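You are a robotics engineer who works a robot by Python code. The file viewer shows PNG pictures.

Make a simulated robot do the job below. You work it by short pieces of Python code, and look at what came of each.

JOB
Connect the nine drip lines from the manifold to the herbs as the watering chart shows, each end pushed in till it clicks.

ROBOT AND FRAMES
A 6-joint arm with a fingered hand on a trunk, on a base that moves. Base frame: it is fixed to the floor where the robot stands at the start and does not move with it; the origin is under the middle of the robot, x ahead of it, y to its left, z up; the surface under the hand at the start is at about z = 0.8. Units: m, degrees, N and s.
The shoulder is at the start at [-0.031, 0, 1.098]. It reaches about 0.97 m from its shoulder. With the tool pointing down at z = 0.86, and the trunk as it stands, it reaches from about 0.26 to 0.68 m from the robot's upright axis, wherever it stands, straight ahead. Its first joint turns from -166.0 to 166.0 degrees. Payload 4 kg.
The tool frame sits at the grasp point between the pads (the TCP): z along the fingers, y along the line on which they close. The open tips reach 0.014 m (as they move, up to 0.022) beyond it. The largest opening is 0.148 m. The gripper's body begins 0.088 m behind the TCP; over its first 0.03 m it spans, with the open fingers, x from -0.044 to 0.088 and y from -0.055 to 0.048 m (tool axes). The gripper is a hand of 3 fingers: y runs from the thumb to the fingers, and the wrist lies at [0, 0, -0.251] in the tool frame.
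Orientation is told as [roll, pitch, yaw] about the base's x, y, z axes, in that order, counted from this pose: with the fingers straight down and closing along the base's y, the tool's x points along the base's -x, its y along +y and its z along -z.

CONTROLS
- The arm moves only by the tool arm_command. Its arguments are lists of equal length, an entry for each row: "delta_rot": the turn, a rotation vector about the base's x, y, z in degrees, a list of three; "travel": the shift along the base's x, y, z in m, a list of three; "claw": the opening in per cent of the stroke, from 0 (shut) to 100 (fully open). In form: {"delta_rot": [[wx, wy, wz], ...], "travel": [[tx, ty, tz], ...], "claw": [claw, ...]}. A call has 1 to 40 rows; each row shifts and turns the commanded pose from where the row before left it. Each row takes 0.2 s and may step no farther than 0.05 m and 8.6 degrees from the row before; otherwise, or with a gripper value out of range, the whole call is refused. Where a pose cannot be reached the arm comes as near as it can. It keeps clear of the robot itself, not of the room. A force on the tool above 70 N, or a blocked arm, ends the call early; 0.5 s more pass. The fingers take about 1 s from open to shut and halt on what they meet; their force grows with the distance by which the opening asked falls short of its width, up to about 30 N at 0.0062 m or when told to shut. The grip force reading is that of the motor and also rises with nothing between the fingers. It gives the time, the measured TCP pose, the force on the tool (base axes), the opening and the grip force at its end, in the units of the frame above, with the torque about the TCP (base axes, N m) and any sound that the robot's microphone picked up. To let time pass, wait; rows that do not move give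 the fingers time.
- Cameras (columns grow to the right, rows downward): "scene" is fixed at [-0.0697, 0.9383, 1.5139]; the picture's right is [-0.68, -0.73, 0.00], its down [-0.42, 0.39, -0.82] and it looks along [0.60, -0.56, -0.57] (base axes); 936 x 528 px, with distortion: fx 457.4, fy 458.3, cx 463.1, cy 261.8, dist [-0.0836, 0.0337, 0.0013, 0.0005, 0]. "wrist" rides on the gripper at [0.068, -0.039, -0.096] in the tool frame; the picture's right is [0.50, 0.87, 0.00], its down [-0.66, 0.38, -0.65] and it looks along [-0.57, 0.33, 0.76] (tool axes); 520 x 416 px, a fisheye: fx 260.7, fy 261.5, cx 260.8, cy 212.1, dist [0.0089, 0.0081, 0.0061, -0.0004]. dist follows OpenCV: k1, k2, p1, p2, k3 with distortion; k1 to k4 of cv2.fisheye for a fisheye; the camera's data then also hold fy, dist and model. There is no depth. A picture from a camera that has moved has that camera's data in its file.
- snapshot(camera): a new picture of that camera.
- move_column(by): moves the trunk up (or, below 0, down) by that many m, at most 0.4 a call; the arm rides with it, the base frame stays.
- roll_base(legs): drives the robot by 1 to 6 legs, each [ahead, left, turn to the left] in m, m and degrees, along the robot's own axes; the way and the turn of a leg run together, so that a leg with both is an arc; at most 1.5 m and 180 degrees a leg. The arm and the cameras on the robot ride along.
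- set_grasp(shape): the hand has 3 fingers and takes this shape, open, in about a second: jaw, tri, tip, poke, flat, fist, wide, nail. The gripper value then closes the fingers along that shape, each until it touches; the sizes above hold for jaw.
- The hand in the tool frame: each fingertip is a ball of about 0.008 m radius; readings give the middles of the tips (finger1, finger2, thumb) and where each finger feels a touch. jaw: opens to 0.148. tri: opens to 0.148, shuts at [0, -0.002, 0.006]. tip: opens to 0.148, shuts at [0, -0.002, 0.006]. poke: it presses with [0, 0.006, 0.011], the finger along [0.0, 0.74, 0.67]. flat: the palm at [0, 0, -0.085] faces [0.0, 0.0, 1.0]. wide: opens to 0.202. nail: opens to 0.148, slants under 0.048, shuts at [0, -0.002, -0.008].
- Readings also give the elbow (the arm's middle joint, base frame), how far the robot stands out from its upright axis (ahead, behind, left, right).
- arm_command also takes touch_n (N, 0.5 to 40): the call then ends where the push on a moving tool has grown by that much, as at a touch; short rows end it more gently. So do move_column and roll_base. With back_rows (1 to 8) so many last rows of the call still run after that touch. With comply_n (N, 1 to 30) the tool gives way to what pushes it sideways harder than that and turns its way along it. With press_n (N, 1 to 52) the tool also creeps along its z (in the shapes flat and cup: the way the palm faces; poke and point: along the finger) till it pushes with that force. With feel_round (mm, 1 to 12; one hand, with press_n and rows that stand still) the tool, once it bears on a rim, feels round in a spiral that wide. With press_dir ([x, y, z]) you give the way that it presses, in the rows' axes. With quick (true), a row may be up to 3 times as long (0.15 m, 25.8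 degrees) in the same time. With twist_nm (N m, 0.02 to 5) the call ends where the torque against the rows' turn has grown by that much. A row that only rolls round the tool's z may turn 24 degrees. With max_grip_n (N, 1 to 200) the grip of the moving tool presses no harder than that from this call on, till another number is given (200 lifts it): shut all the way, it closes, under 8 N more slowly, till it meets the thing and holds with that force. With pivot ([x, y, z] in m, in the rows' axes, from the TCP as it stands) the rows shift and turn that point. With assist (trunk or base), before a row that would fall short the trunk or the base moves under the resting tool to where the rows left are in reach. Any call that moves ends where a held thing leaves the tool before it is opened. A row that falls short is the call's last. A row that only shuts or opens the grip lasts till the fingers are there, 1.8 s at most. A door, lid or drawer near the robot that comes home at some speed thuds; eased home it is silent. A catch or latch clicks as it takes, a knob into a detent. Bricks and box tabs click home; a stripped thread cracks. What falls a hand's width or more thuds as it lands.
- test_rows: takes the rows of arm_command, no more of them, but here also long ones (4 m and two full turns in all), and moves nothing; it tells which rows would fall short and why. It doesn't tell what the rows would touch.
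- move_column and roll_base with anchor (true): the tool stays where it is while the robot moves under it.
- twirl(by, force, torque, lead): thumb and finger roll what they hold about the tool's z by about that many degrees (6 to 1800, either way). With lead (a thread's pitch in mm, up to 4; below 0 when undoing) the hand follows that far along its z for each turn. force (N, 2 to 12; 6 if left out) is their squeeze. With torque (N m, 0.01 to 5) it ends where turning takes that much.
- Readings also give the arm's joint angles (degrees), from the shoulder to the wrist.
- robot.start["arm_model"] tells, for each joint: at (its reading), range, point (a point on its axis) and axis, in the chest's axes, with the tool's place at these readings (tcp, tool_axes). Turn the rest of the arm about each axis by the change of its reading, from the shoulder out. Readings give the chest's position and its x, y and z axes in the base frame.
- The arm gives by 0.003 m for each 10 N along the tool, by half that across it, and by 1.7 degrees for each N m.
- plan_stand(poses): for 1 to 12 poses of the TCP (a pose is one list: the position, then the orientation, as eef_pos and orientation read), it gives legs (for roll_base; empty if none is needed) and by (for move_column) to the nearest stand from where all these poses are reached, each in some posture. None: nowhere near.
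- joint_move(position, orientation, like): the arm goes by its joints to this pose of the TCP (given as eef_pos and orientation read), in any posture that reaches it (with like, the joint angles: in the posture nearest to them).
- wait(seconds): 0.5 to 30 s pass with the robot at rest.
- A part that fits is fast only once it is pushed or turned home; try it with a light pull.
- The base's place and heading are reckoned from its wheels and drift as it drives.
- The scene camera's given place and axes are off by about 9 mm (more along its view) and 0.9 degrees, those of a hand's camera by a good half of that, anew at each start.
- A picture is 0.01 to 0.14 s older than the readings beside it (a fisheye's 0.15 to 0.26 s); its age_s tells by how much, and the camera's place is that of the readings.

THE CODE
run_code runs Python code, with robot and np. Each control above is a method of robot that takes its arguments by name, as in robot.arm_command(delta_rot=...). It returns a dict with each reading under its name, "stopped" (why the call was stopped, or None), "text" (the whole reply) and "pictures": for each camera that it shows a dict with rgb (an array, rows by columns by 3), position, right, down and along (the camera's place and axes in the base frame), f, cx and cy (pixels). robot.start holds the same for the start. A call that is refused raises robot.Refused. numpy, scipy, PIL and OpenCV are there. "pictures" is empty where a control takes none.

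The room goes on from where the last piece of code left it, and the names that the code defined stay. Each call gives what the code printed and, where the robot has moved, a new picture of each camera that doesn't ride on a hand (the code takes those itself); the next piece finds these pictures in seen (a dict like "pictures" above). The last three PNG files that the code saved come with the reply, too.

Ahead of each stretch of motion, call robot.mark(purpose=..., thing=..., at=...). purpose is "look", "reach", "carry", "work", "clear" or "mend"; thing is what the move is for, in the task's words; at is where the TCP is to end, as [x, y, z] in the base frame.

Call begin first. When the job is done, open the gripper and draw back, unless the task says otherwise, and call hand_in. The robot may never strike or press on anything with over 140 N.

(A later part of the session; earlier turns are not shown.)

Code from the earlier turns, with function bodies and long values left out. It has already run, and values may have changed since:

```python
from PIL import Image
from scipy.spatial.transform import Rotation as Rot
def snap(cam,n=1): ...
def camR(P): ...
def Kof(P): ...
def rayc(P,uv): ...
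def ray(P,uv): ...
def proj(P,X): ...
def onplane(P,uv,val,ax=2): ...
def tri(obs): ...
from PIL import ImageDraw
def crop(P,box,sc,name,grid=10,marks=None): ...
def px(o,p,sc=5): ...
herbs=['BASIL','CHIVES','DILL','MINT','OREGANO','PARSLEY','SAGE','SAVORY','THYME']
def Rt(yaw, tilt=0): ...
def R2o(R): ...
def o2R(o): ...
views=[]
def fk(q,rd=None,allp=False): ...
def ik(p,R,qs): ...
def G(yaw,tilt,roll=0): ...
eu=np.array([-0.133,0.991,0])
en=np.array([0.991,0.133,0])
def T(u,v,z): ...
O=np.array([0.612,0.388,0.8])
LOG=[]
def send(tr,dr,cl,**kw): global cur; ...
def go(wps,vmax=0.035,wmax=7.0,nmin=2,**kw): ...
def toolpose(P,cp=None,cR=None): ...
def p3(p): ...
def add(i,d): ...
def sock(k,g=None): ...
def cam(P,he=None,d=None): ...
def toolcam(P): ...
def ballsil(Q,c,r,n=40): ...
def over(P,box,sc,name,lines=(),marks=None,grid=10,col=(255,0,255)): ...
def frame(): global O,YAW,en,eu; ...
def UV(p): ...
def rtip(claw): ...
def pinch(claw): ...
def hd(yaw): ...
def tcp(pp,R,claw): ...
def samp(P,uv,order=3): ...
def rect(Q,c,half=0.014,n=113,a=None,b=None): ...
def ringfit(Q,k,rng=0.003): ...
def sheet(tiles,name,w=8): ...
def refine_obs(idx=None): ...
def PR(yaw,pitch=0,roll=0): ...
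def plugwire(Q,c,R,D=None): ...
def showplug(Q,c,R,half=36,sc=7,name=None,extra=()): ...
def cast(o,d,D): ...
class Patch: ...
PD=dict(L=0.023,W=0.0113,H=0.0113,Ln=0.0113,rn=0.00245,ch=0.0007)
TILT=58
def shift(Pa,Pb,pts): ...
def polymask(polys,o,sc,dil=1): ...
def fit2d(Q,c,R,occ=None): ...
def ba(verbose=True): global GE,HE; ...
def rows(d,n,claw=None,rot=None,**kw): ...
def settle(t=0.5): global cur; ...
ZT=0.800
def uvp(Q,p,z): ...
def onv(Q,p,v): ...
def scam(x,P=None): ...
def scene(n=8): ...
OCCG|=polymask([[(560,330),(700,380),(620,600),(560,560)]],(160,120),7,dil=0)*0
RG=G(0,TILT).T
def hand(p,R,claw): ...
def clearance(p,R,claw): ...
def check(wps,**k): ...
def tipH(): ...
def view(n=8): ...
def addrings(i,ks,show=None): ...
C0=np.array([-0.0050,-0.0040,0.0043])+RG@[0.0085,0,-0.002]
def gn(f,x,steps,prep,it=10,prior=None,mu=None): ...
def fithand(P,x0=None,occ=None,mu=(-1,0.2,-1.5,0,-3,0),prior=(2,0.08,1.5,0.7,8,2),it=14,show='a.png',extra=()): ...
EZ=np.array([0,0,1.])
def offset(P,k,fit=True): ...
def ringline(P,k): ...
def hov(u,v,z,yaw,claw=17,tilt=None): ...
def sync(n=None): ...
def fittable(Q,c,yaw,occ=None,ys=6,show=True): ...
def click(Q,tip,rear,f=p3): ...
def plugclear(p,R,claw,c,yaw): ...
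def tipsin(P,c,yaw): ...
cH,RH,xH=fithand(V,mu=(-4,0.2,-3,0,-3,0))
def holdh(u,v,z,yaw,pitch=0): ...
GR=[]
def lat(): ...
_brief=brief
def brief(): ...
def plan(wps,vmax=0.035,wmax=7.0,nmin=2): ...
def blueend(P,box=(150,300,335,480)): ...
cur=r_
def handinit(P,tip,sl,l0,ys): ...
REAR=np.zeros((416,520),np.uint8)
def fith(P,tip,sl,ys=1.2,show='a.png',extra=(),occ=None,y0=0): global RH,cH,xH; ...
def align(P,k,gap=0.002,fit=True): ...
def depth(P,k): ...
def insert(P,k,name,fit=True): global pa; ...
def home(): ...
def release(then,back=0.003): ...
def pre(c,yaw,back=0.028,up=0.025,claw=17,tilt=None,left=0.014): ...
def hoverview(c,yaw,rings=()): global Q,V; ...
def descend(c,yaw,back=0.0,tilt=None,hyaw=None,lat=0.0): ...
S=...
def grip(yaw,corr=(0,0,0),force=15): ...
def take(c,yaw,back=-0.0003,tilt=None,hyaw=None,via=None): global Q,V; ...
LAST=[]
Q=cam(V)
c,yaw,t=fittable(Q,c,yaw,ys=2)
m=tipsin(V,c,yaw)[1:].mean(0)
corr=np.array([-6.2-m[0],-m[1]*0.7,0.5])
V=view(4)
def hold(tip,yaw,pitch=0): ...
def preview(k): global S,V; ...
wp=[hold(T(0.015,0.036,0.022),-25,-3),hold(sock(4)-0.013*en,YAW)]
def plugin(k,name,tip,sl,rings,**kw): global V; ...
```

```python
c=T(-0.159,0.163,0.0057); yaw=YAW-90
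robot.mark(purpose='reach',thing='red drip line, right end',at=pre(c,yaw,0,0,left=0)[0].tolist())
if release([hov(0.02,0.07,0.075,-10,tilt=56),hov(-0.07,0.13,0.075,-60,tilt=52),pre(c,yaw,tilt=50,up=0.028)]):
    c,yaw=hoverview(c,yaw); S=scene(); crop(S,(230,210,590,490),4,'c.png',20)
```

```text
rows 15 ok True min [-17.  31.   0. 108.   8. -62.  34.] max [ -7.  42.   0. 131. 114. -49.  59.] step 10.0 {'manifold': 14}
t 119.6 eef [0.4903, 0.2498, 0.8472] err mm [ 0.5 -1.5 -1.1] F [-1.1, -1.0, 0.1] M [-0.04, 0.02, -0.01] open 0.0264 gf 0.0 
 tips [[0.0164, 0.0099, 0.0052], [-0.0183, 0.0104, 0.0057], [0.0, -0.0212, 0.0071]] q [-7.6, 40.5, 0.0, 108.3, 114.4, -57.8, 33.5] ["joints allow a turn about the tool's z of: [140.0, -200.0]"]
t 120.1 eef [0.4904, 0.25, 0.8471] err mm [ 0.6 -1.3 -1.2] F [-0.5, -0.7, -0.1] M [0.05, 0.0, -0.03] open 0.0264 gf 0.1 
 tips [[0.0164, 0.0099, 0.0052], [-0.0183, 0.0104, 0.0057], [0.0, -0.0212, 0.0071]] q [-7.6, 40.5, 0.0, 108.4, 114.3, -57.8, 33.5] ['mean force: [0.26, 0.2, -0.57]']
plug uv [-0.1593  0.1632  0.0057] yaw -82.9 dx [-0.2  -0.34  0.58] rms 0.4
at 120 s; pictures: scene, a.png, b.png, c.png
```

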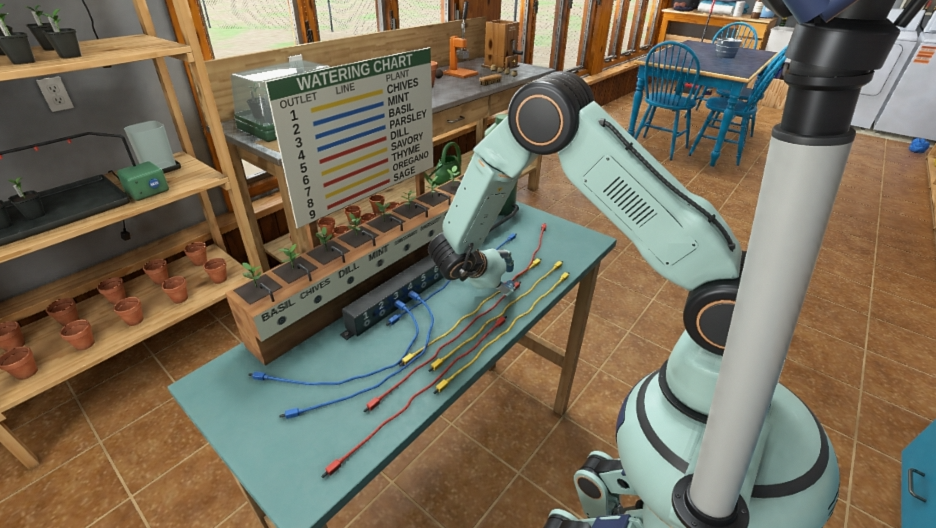

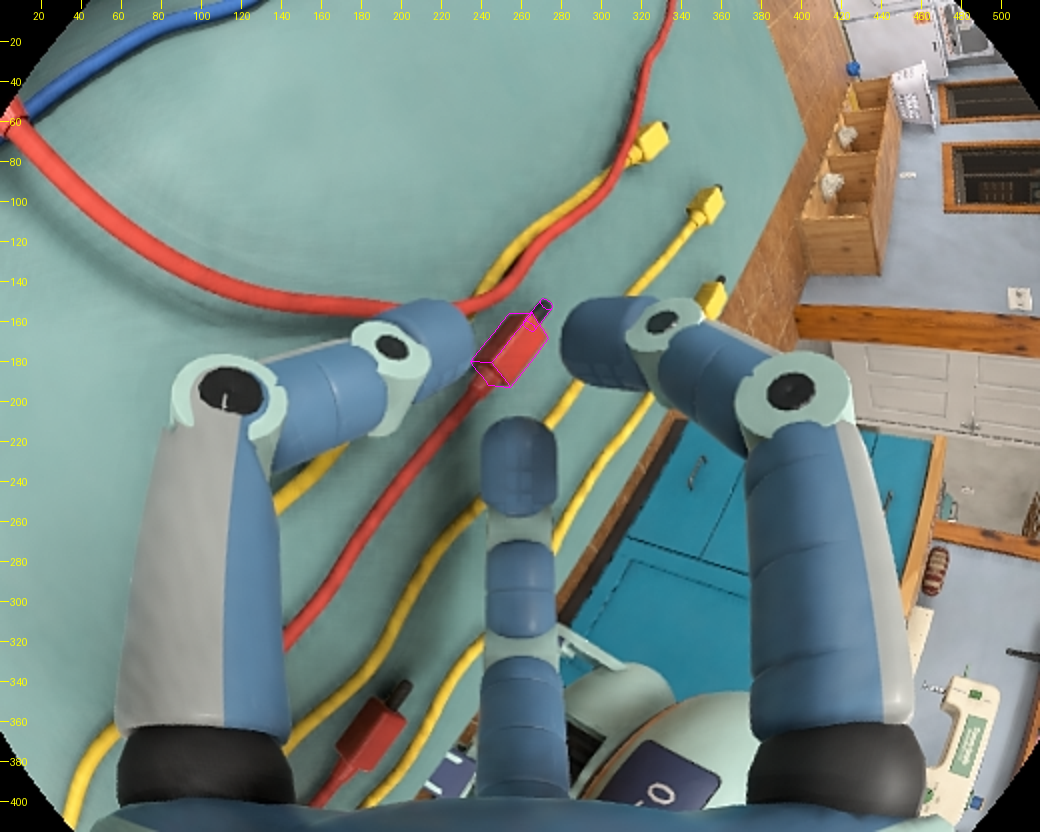

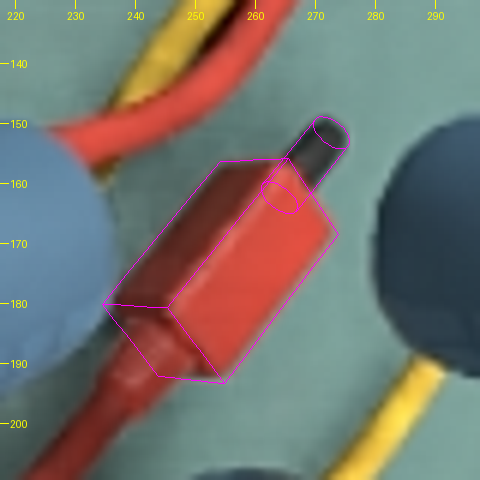

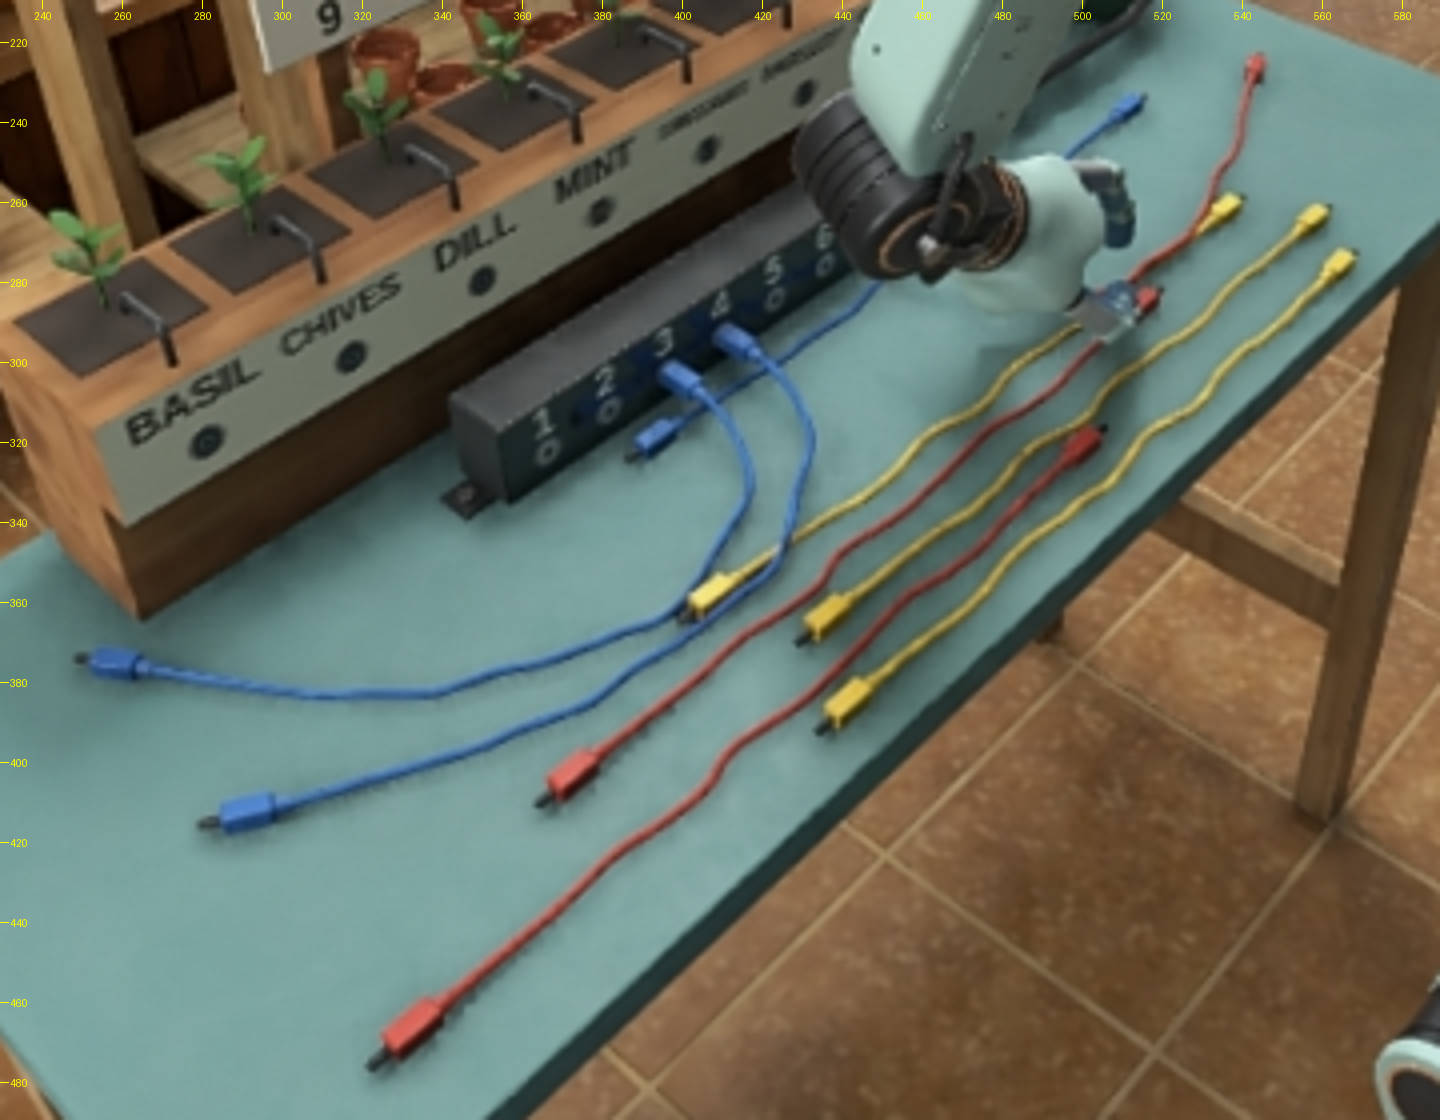

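```python
def topview(Q,c,half=0.08,n=800,z=0.003,poses=(),name='a.png',grid=0.02):
    uc,vc,_=UV(c); t=np.linspace(-half,half,n); U=uc-t[None,:]+0*t[:,None]; Vv=vc+t[:,None]+0*t[None,:]
    X=O+U[...,None]*eu-Vv[...,None]*en+EZ*z; uv=proj(Q,X.reshape(-1,3)); im=Image.fromarray(samp(Q,uv).reshape(n,n,3).clip(0,255).astype(np.uint8)); d=ImageDraw.Draw(im); s=n/(2*half)
    f=lambda u,v:((uc-u+half)*s,(v-vc+half)*s)
    for g in np.arange(np.ceil((uc-half)/grid),(uc+half)/grid)*grid: d.text((f(g,0)[0]-10,2),'%.2f'%g,fill=(255,255,0)); d.line([(f(g,0)[0],14),(f(g,0)[0],22)],fill=(255,255,0))
    for g in np.arange(np.ceil((vc-half)/grid),(vc+half)/grid)*grid: d.text((10,f(0,g)[1]-5),'%.2f'%g,fill=(255,255,0)); d.line([(0,f(0,g)[1]),(8,f(0,g)[1])],fill=(255,255,0))
    for p in poses:
        Xs,r=hand(*p)
        for x,rr in zip(Xs,r):
            if x[2]-rr<0.03:
                a,b=f(x[0],x[1]); d.ellipse([a-rr*s,b-rr*s,a+rr*s,b+rr*s],outline=(255,0,255)); d.text((a-5,b-5),'%d'%round((x[2]-rr)*1e3),fill=(255,255,255))
    if name: im.save(name)
    return im
topview(Q,c+0.02*eu,poses=[pre(c,yaw,0,0,left=0,tilt=50)],z=0.005); None
```

```text
at 120 s; pictures: a.png
```

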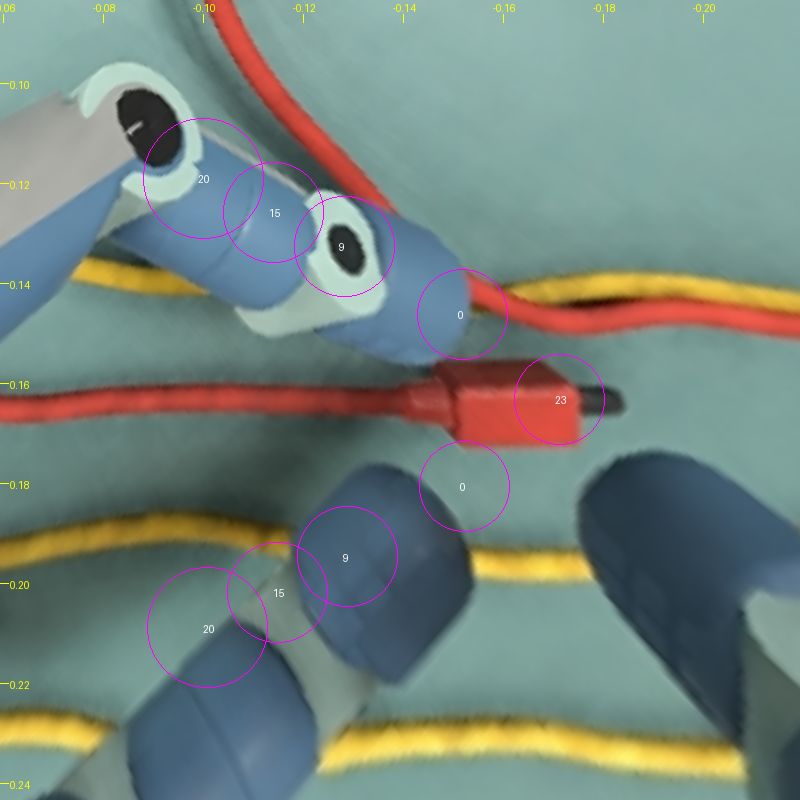

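```python
sync()
def at(u,v,z,yaw,claw,tilt,roll=0):
    R=G(yaw,tilt,roll); return (tcp(T(u,v,z),R,claw),R,claw)
wp=[at(-0.126,0.166,0.020,-83,14.5,50),at(-0.127,0.1665,0.0103,-83,14.5,50)]
check(wp); tr,dr,cl,_,_=plan(wp,0.009,4); cl[:]=14.5
tr2=np.array([-en*0.003,-en*0.005,-en*0.005,-en*0.003,-en*0.001]); send(np.r_[tr,tr2],np.r_[dr,np.zeros((5,3))],np.r_[cl,[14.5]*5],touch_n=5); brief()
settle(); V=view(); Q=cam(V); crop(V,(150,80,350,280),5,'b.png',20); topview(Q,c+0.02*eu,z=0.005); None
```

```text
rows 3 ok True min [ -8.  40.   0. 109. 111. -58.  34.] max [ -8.  43.   0. 112. 114. -56.  40.] step 3.0 {'table': 10}
t 122.8 eef [0.4563, 0.2462, 0.8228] err mm [0.5 0.7 1.7] F [0.1, 0.3, 0.9] M [0.04, -0.02, 0.02] open 0.0207 gf 0.0 
 tips [[0.0155, 0.0091, 0.0057], [-0.0171, 0.0086, 0.006], [-0.0008, -0.0191, 0.006]] q [-8.2, 41.5, 0.0, 114.6, 110.2, -54.9, 42.0] ["joints allow a turn about the tool's z of: [130.0, -210.0]"]
t 123.4 eef [0.4563, 0.2463, 0.8229] err mm [0.5 0.8 1.8] F [-0.2, 1.4, 0.3] M [0.02, -0.03, -0.02] open 0.0205 gf 0.1 
 tips [[0.0155, 0.0091, 0.0057], [-0.0164, 0.0093, 0.0054], [-0.0008, -0.0191, 0.006]] q [-8.2, 41.5, 0.0, 114.6, 110.2, -54.9, 42.0] ['mean force: [0.48, -0.39, 0.33]']
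at 123 s; pictures: scene, b.png, a.png
```

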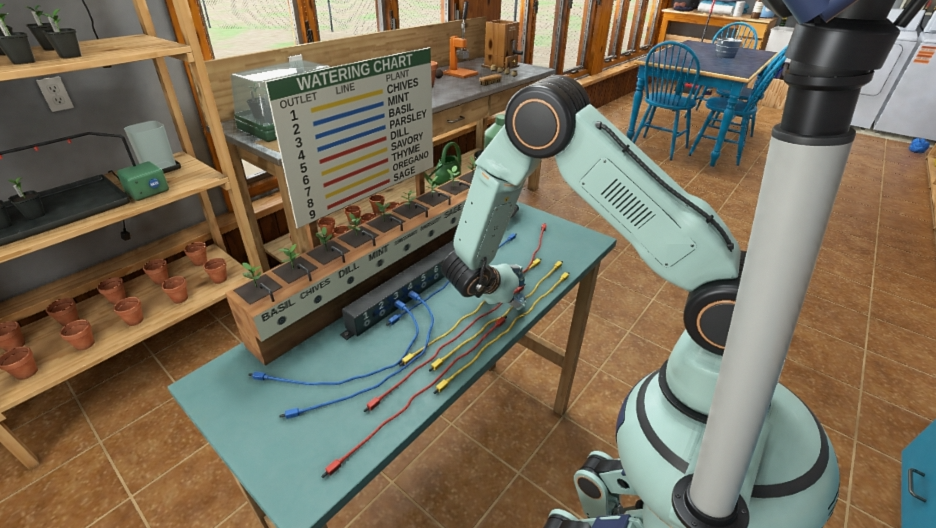

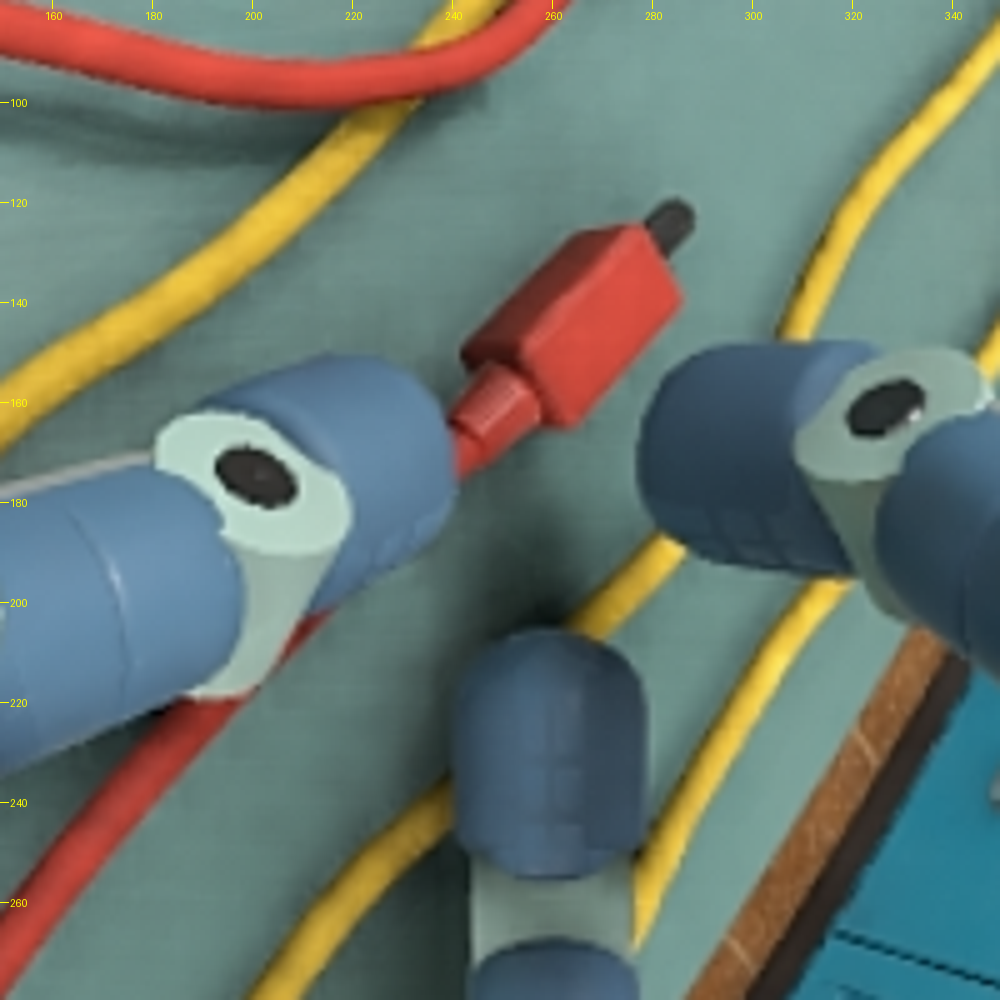

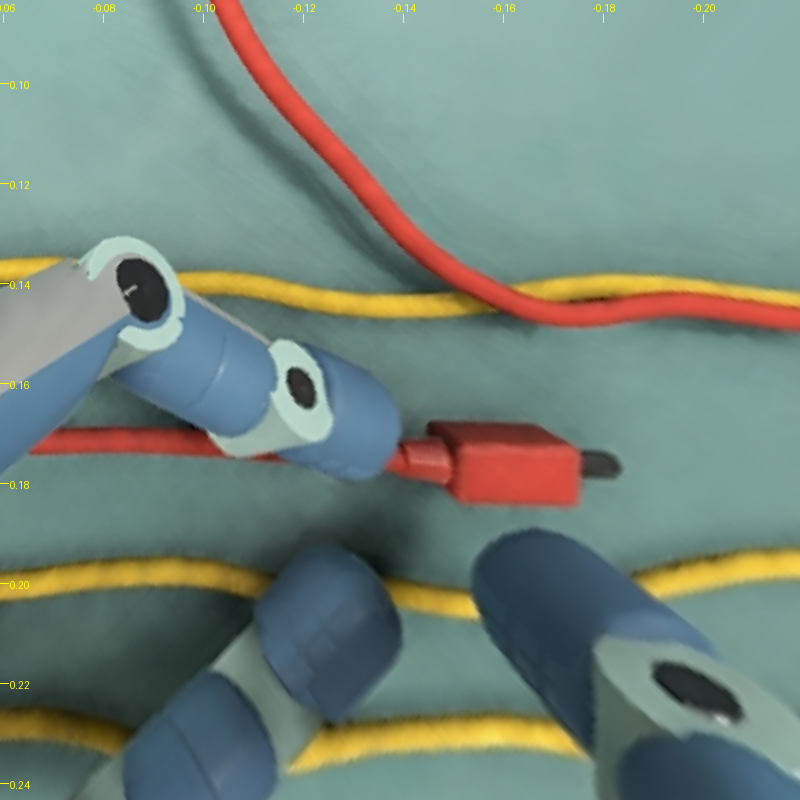

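```python
def take(c,yaw,back=-0.0003,tilt=None,hyaw=None,via=None,up=0.013,roll=2.0):
    global V,Q
    sync(); hy=yaw if hyaw is None else hyaw; R=G(hy,TILT if tilt is None else tilt,roll)
    g=np.array(c)-(0.0065+back)*hd(yaw); g[2]=ZT+0.0100
    p=tcp(g,R,17); wp=(via or [])+[(p-0.004*hd(yaw)+EZ*up,R,17),(p,R,17)]
    if not check(wp,vmax=0.011,wmax=5): return False
    tr,dr,cl,_,_=plan(wp,0.011,5); cl[:]=17; send(tr,dr,cl); settle(); V=view(); Q=cam(V)
    c2,y2,t=fittable(Q,c,yaw); m=tipsin(V,c2,y2)[1:].mean(0)
    over(V,(180,130,330,260),5,'c.png',plugwire(Q,c2,PR(y2)),grid=20)
    corr=np.array([-(6.5+back*1e3)-m[0],-m[1],3.1-m[2]]); corr[2]=np.clip(corr[2],-1.5,0.7); LAST[:]=[c2,y2,corr]
    if np.abs(corr).max()>3.0 or np.linalg.norm(cur['mean force'])>1.5 or abs(y2-yaw)>4: print('NOT closing',corr); return False
    GR.clear(); grip(y2,corr); GR.append((cur['fingertips'],cur['touch'])); V=view(4); crop(V,(200,130,300,230),8,'b.png',10); return True
c,yaw=click(Q,(680,208),(462,440),lambda p:px((150,80),p,5)); c,yaw,t=fittable(Q,c,yaw,ys=2); t.save('a.png')
R=G(yaw,52,2); take(c,yaw,tilt=52,via=[(tcp(np.r_[(c-0.024*hd(yaw))[:2],0.815],R,17),R,17)],up=0.004)
```

```text
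plug uv [-0.1583  0.1753  0.0057] yaw -85.3 dx [-0.65  0.71 -0.21] rms 0.57
rows 4 ok True min [ -8.  42.   0. 113. 108. -57.  42.] max [ -6.  43.   0. 115. 110. -55.  45.] step 1.0 {'table': 8}
t 124.9 eef [0.4666, 0.2217, 0.8233] err mm [0.  0.5 1.8] F [0.1, 1.6, 2.1] M [0.05, 0.06, -0.02] open 0.0245 gf 0.1 
 tips [[0.0177, 0.0099, 0.0056], [-0.0167, 0.0101, 0.0056], [0.0, -0.0201, 0.0053]] q [-5.6, 43.0, 0.0, 112.9, 108.0, -56.2, 44.4] ['mean force: [-0.11, 1.17, 1.8]']
plug uv [-0.1592  0.1762  0.0057] yaw -85.7 dx [-0.81 -0.94 -0.43] rms 0.62
tips in plug frame [[10.2, -0.2, 29.6], [-8.0, -16.8, 5.6], [-8.8, 17.7, 6.6]] mid [-8.4  0.5  6.1]
NOT closing [ 2.1964 -0.494  -1.5   ]
at 125 s; pictures: scene, a.png, c.png
```

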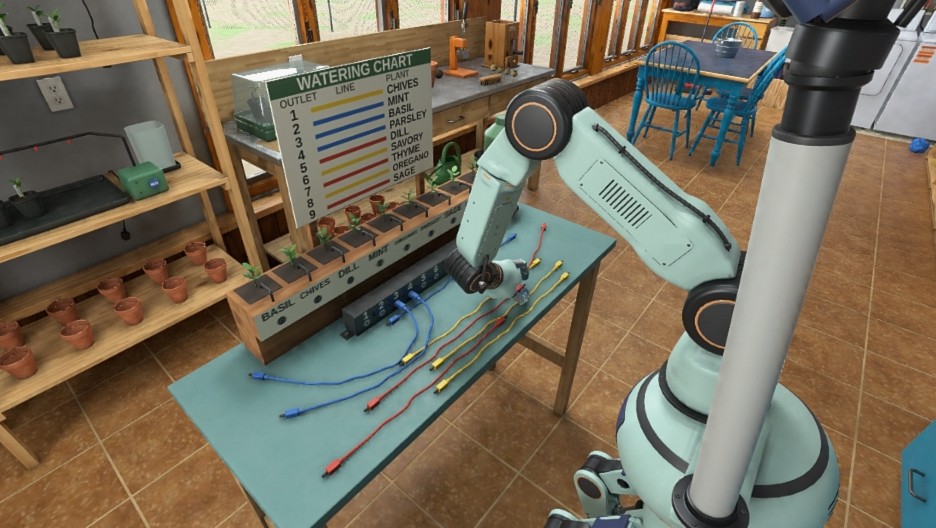

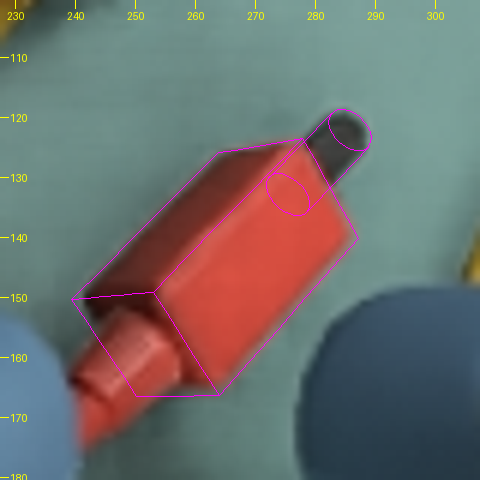

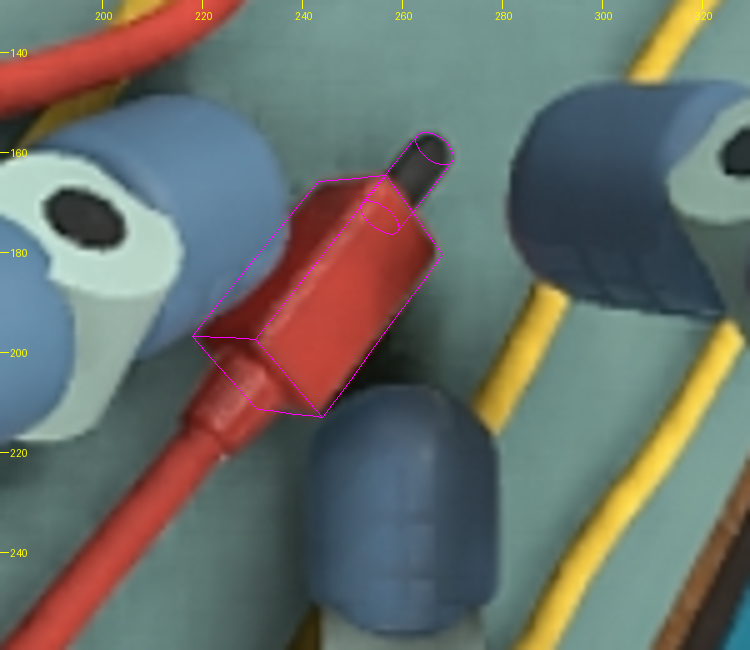

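```python
c,yaw,_=LAST; sync()
R=G(yaw,45,0.5); g=c-0.0062*hd(yaw); g[2]=ZT+0.0093
go([(tcp(g,R,14.5),R,14.5)],vmax=0.004,wmax=3,nmin=3); settle(); V=view(); Q=cam(V)
c,yaw,t=fittable(Q,c,yaw,ys=2); m=tipsin(V,c,yaw)[1:].mean(0); over(V,(180,130,330,260),5,'c.png',plugwire(Q,c,PR(yaw)),grid=20); None
```

```text
t 126.2 eef [0.4672, 0.2191, 0.8194] err mm [ 1.  -0.5 -0.5] F [0.0, 0.1, 3.8] M [0.02, 0.05, -0.03] open 0.0215 gf 0.2 
 tips [[0.0162, 0.0085, 0.0057], [-0.0144, 0.0085, 0.0058], [0.0002, -0.0173, 0.0053]] q [-2.7, 40.2, 0.0, 113.9, 110.7, -49.7, 38.4] ['touch: [-, [-0.017, 0.0039, 0.0159], [-0.0056, -0.0206, 0.0142]]', "joints allow a turn about the tool's z of: [130.0, -210.0]"]
t 126.7 eef [0.4672, 0.2192, 0.8196] err mm [ 1.  -0.4 -0.3] F [0.4, 1.0, 4.2] M [0.03, -0.05, 0.02] open 0.0209 gf 0.0 
 tips [[0.0162, 0.0085, 0.0057], [-0.0162, 0.0092, 0.0061], [0.0004, -0.0186, 0.006]] q [-2.7, 40.1, 0.0, 113.9, 110.6, -49.6, 38.4] ['mean force: [0.6, 0.59, 3.87]', 'touch: [-, -, [-0.0045, -0.0196, 0.0149]]']
plug uv [-0.158   0.1752  0.0057] yaw -86.0 dx [ 0.88  1.32 -0.23] rms 0.89
tips in plug frame [[14.7, 0.2, 23.1], [-4.4, -16.6, 2.9], [-4.4, 15.8, 3.7]] mid [-4.4 -0.4  3.3]
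at 127 s; pictures: scene, c.png
```

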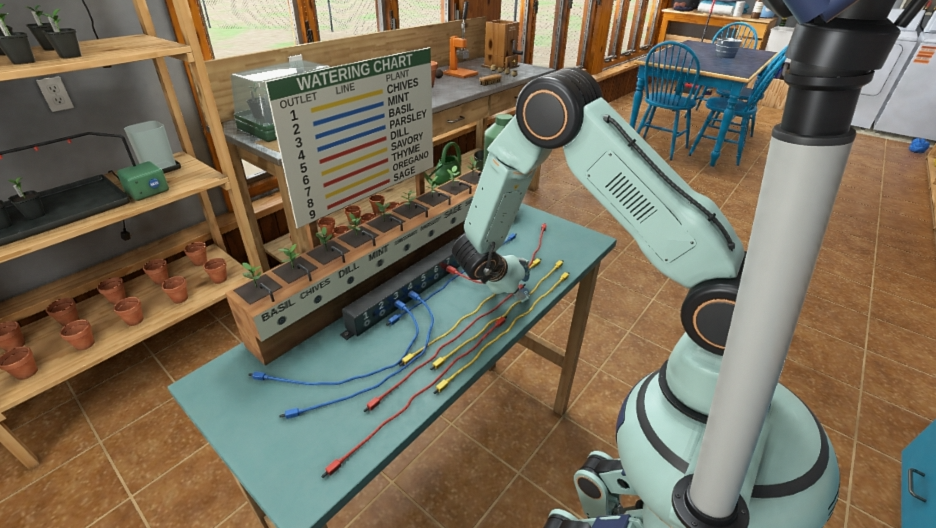

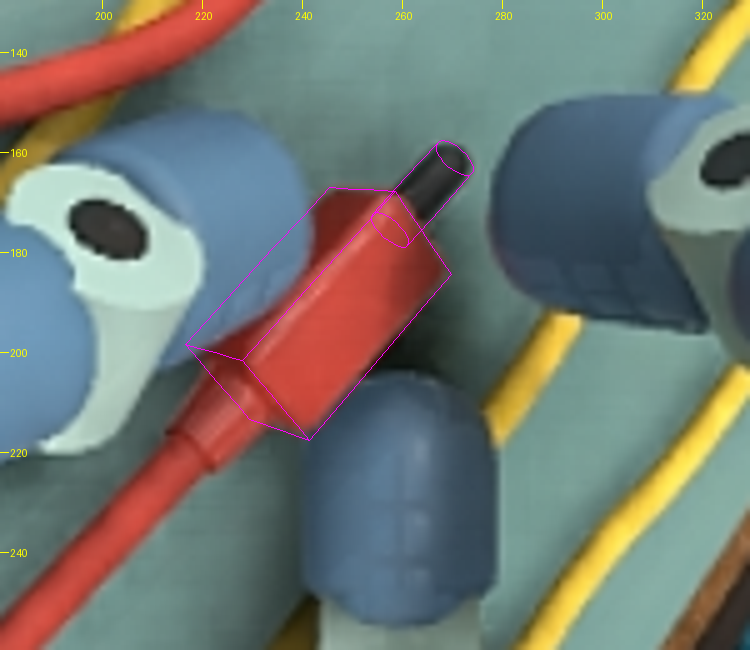

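```python
GR.clear(); d=PR(yaw)@np.array([-2.2,0.3,0.2])*1e-3
send([d,[0,0,-0.0004],[0,0,0],[0,0,0],[0,0,0]],[np.array(hd(yaw+90))*-2.0,[0,0,0],[0,0,0],[0,0,0],[0,0,0]],[14.5,11.5,0,0,0],max_grip_n=15); brief()
t=(np.array(cur['fingertips'])-C0)@RG*1e3; print(t.round(1),t[1,2]-t[2,2]); GR.append((cur['fingertips'],cur['touch']))
V=view(4); crop(V,(200,130,300,230),8,'b.png',10); None
```

```text
t 128.1 eef [0.4662, 0.2199, 0.8185] err mm [-0.1 -1.9 -1.2] F [-1.0, -0.1, -0.5] M [-0.01, -0.02, -0.02] open 0.016 gf 10.3 
 tips [[0.0026, 0.0022, -0.0005], [-0.0088, 0.0079, 0.0037], [-0.0001, -0.0138, 0.0041]] q [-3.7, 41.1, 0.0, 113.3, 110.3, -51.6, 39.5] ['mean force: [0.16, 0.45, 0.19]', 'touch: [[-0.0015, 0.0036, 0.0075], [-0.0061, 0.003, 0.0046], [-0.0019, -0.0081, 0.0037]]', "joints allow a turn about the tool's z of: [130.0, -210.0]"]
[[ -7.4  -1.6  12.8]
 [ -7.6 -12.2   4.6]
 [ -9.   10.9   1.5]] 3.0237381533388117
at 128 s; pictures: scene, b.png
```

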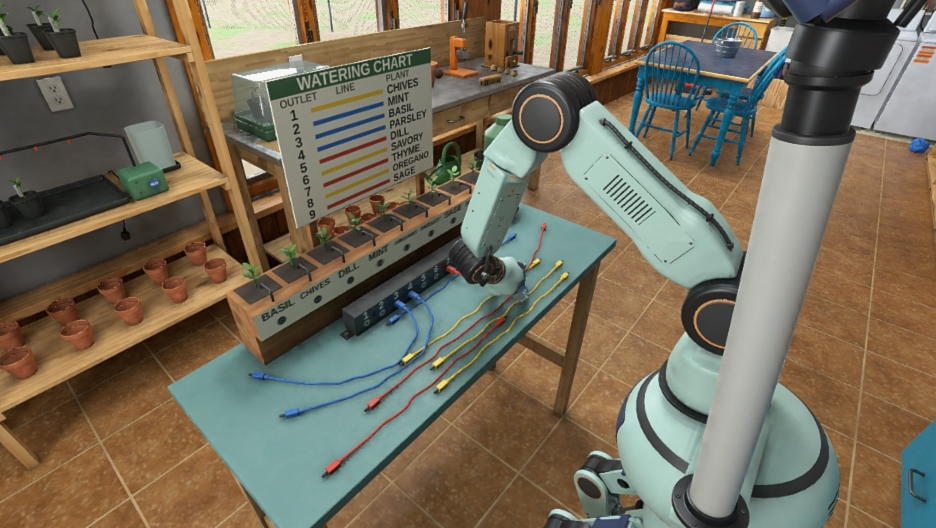

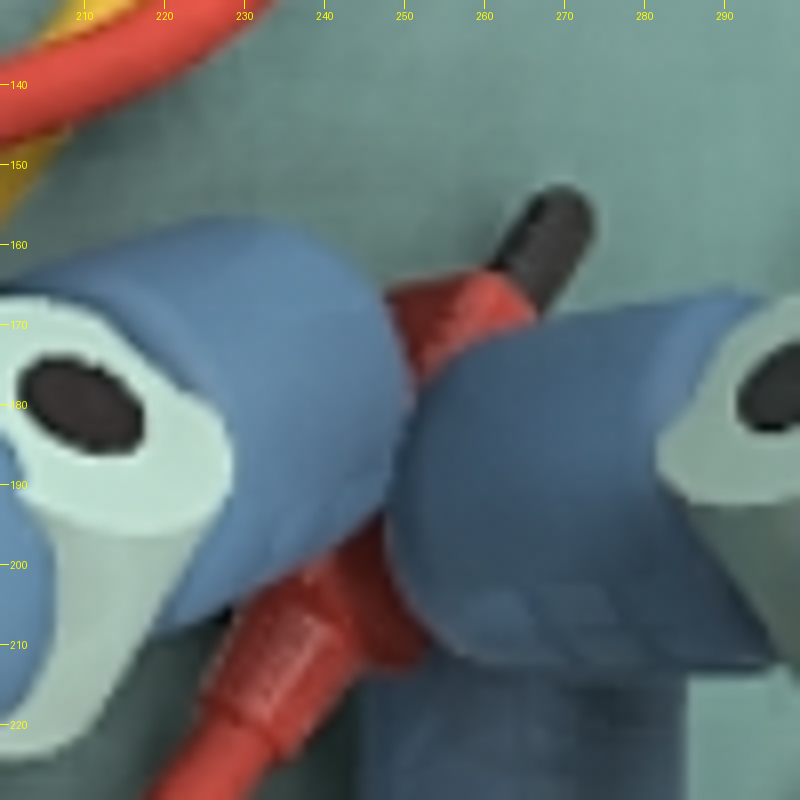

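```python
fith(V,(269.8,156.5),(230.5,221),show=None); sync()
robot.mark(purpose='carry',thing='red drip line to outlet 5',at=(sock(5)-0.03*en+[0,0,0.012]).tolist())
wp=[hold(T(-0.178,0.168,0.035),-84,0),hold(T(-0.10,0.085,0.058),-50),hold(T(-0.02,0.028,0.04),-8),hold(sock(5)-0.013*en,YAW)]
if check(wp,vmax=0.028,wmax=7): go(wp,vmax=0.028,wmax=7); del GR[0]; preview(5)
```

```text
lat -0.7 init [-2.3 -0.3  0.4  3.1  2.   0. ] inhand [-3.2   0.91  0.86  1.1   2.9  -0.74] rms 0.95 tip [19.57  1.35  2.01] px [[270.1 157. ]]
rows 16 ok True min [-13.  36.   0. 111.   4. -61.  40.] max [ -1.  42.   0. 129. 110. -50.  60.] step 11.0 {'manifold': 20, 'table': 11}
t 131.8 eef [0.5828, 0.3873, 0.8296] err mm [-0.2  0.  -1.4] F [-0.2, -0.2, 0.1] M [-0.05, -0.04, -0.01] open 0.0159 gf 10.4 
 tips [[0.0022, -0.0003, -0.0005], [-0.0082, 0.0084, 0.0037], [-0.0001, -0.0138, 0.0042]] q [-1.0, 39.9, 0.0, 126.9, 4.3, -50.7, 58.9] ['touch: [[-0.0025, 0.0045, 0.0043], [-0.0056, 0.0024, 0.0039], [-0.0021, -0.008, 0.004]]', "joints allow a turn about the tool's z of: [110.0, -230.0]"]
t 132.3 eef [0.5828, 0.3871, 0.8297] err mm [-0.2 -0.2 -1.3] F [-0.1, -0.6, 0.6] M [-0.02, 0.03, -0.03] open 0.0158 gf 10.9 
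 tips [[0.003, 0.0011, 0.0003], [-0.0082, 0.0084, 0.0037], [-0.0001, -0.0138, 0.0042]] q [-0.9, 39.9, 0.0, 127.0, 4.2, -50.7, 59.0] ['mean force: [0.17, -0.11, -0.01]', 'touch: [-, [-0.0055, 0.0036, 0.0041], [-0.0018, -0.0085, 0.0038]]']
at 132 s; pictures: scene, b.png, a.png
```

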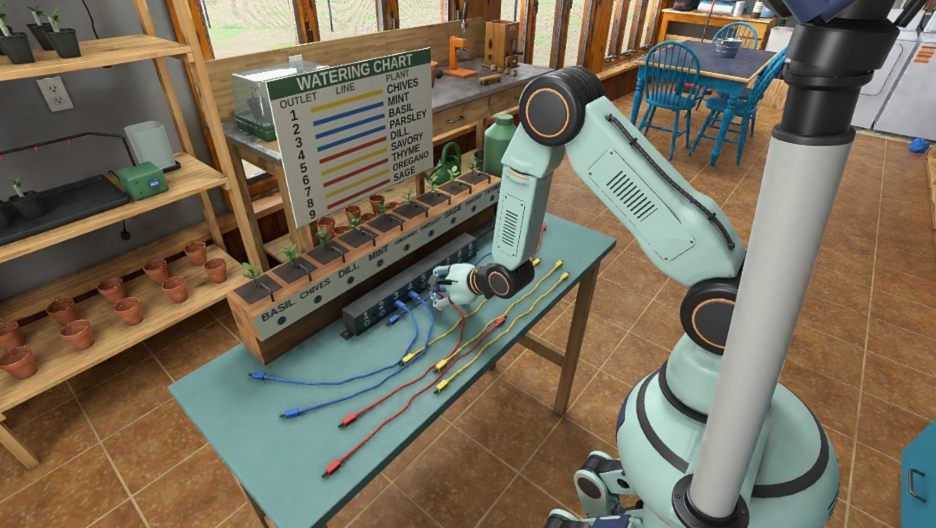

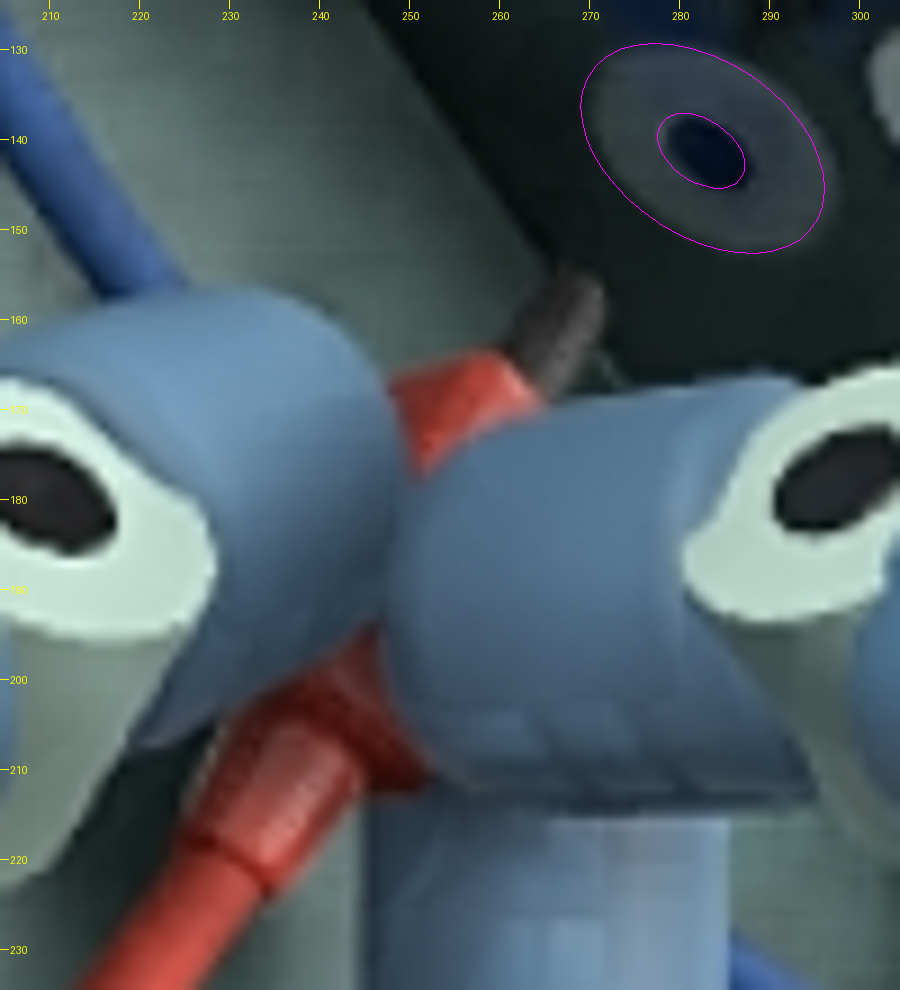

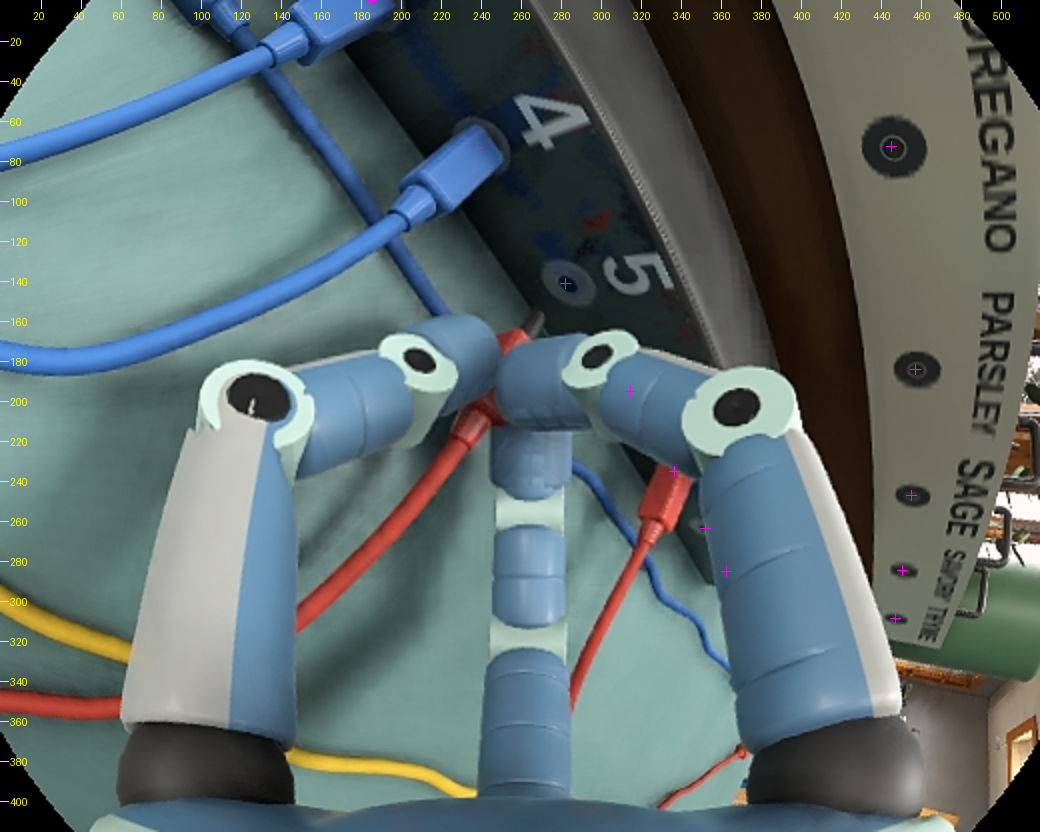

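```python
def fith(P,tip,sl,ys=1.2,show='a.png',extra=(),occ=None,y0=0):
    global cH,RH,xH
    l0=lat(); x0=handinit(P,tip,sl,l0,ys); Q=toolcam(P)
    def un(x):
        R=RG@PR(*x[3:]); return (C0+RG@np.array([x[0],x[1]-(-8.5-x[0])*(R[:,0]@RG[:,1]),x[2]])*1e-3,R,PD)
    x0[1]=l0; p=Patch(Q,*un(x0)[:2],(OCCG if occ is None else occ)|REAR,m=14)
    def f(x):
        c,R,_=un(x); a=R[:,0]
        return np.r_[p.res(c,R,PD),np.tile(proj(Q,[c-a*0.0195])[0]-sl,9)/0.6,np.tile(proj(Q,[c+a*0.0225])[0]-tip,4)/0.7]
    x,sd,rms=gn(f,x0,[.25,.25,.25,1,1,2],lambda x:p.prep(*un(x)),it=12,prior=(3,0.03,3,ys/3,8,2),mu=np.r_[x0[:3],y0,x0[4],0])
    cH,RH,_=un(x); xH=x; print('lat',round(l0,2),'init',x0.round(1),'inhand',x.round(2),'rms',round(rms,2),'tip',((tipH()-C0)@RG*1e3).round(2),'px',proj(Q,[tipH()]).round(1))
    if show:
        t=np.linspace(0,2*np.pi,25); ex=[proj(Q,cH+np.c_[0*t-0.0195,.003*np.cos(t),.003*np.sin(t)]@RH.T),proj(Q,[cH+RH[:,0]*s for s in np.linspace(-0.045,0.04,9)])]
        showplug(Q,cH,RH,half=50,sc=7,name=show,extra=ex+list(extra))
ok=plugin(5,'red drip line into outlet 5',(268.3,157.8),(230,220),['OREGANO','PARSLEY','SAGE','SAVORY'])
```

```text
5 [-0.42  0.77]; OREGANO [-0.41  0.61]; PARSLEY [-0.53  0.64]; SAGE [-0.47  0.7 ]; SAVORY [-0.86  0.74]; 
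numpy/_core/fromnumeric.py:3860: RuntimeWarning: Mean of empty slice.
  return _methods._mean(a, axis=axis, dtype=dtype,
numpy/_core/_methods.py:144: RuntimeWarning: invalid value encountered in scalar divide
  ret = ret.dtype.type(ret / rcount)
Traceback (most recent call last):
  File "code63", line 16, in <module>
    ok=plugin(5,'red drip line into outlet 5',(268.3,157.8),(230,220),['OREGANO','PARSLEY','SAGE','SAVORY'])
  File "code55", line 4, in plugin
    addrings(len(views)-1,[k]+rings); ba(False); fith(V,tip,sl,extra=ringline(V,k),**kw); o=offset(V,k)
                                                 ~~~~^^^^^^^^^^^^^^^^^^^^^^^^^^^^^^^^^^^
  File "code63", line 4, in fith
    l0=lat(); x0=handinit(P,tip,sl,l0,ys); Q=toolcam(P)
                 ~~~~~~~~^^^^^^^^^^^^^^^^
  File "code42", line 7, in handinit
    return np.r_[least_squares(f,np.zeros(5)).x,0]
                 ~~~~~~~~~~~~~^^^^^^^^^^^^^^^
ValueError: Residuals are not finite in the initial point.
at 132 s; pictures: none, as the robot has not moved
```

```python
def brief():
    _brief()
    if cur['gripper_force']>6 and cur.get('touch') is not None and np.linalg.norm(cur['ft_force'])<2.5: GR.append((cur['fingertips'],cur['touch']))
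def lat():
    e=RG[:,1]; v=[]
    for t,c in GR[-3:]:
        v.append(((np.array(t[1])+np.array(t[2]))/2-C0)@e)
        if c is not None and c[1] is not None and c[2] is not None: v+=[((np.array(c[1],float)+np.array(c[2],float))/2-C0)@e]*2
    return float(np.mean(v))*1e3
GR.append(([[0.0022,-0.0003,-0.0005],[-0.0082,0.0084,0.0037],[-0.0001,-0.0138,0.0042]],[None,[-0.0056,0.0024,0.0039],[-0.0021,-0.008,0.004]])); GR.append((cur['fingertips'],cur['touch']))
ok=plugin(5,'red drip line into outlet 5',(268.3,157.8),(230,220),['OREGANO','PARSLEY','SAGE','SAVORY'])
```

```text
5 [-0.02  0.04]; OREGANO [ 0.03 -0.  ]; PARSLEY [-0.07 -0.01]; SAGE [0.09 0.01]; SAVORY [-0.12  0.01]; 
lat -0.61 init [-2.1 -0.6 -0.5  1.6 -0.1  0. ] inhand [-2.35 -0.61 -0.77  0.3  -1.35 -2.61] rms 0.45 tip [20.44 -0.46 -1.31] px [[267.9 159.2]]
socket 5 - tip (in,left,up) mm [13.02  1.06  4.57] ring res [ 0.   -0.02  0.04] plug yaw -1.0 pitch -4.4
shift [9.  1.6 2.3] turn [ 0.5 -4.4  1. ]
t 134.6 eef [0.5971, 0.3898, 0.8339] err mm [-2.8  0.   0.6] F [-2.8, -0.8, 0.8] M [0.01, 0.02, 0.01] open 0.0146 gf 15.0 
 tips [[0.0024, -0.0003, -0.0011], [-0.0082, 0.0084, 0.0037], [-0.0001, -0.0127, 0.0043]] q [-0.2, 42.3, 0.0, 125.3, 1.9, -55.8, 59.7] ['touch: [[-0.0028, 0.0024, 0.0068], [-0.0061, 0.0025, 0.0047], [-0.0022, -0.0081, 0.0046]]', "joints allow a turn about the tool's z of: [110.0, -230.0]"]
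depth about 2.7
no snap
at 135 s; pictures: scene, a.png, b.png
```

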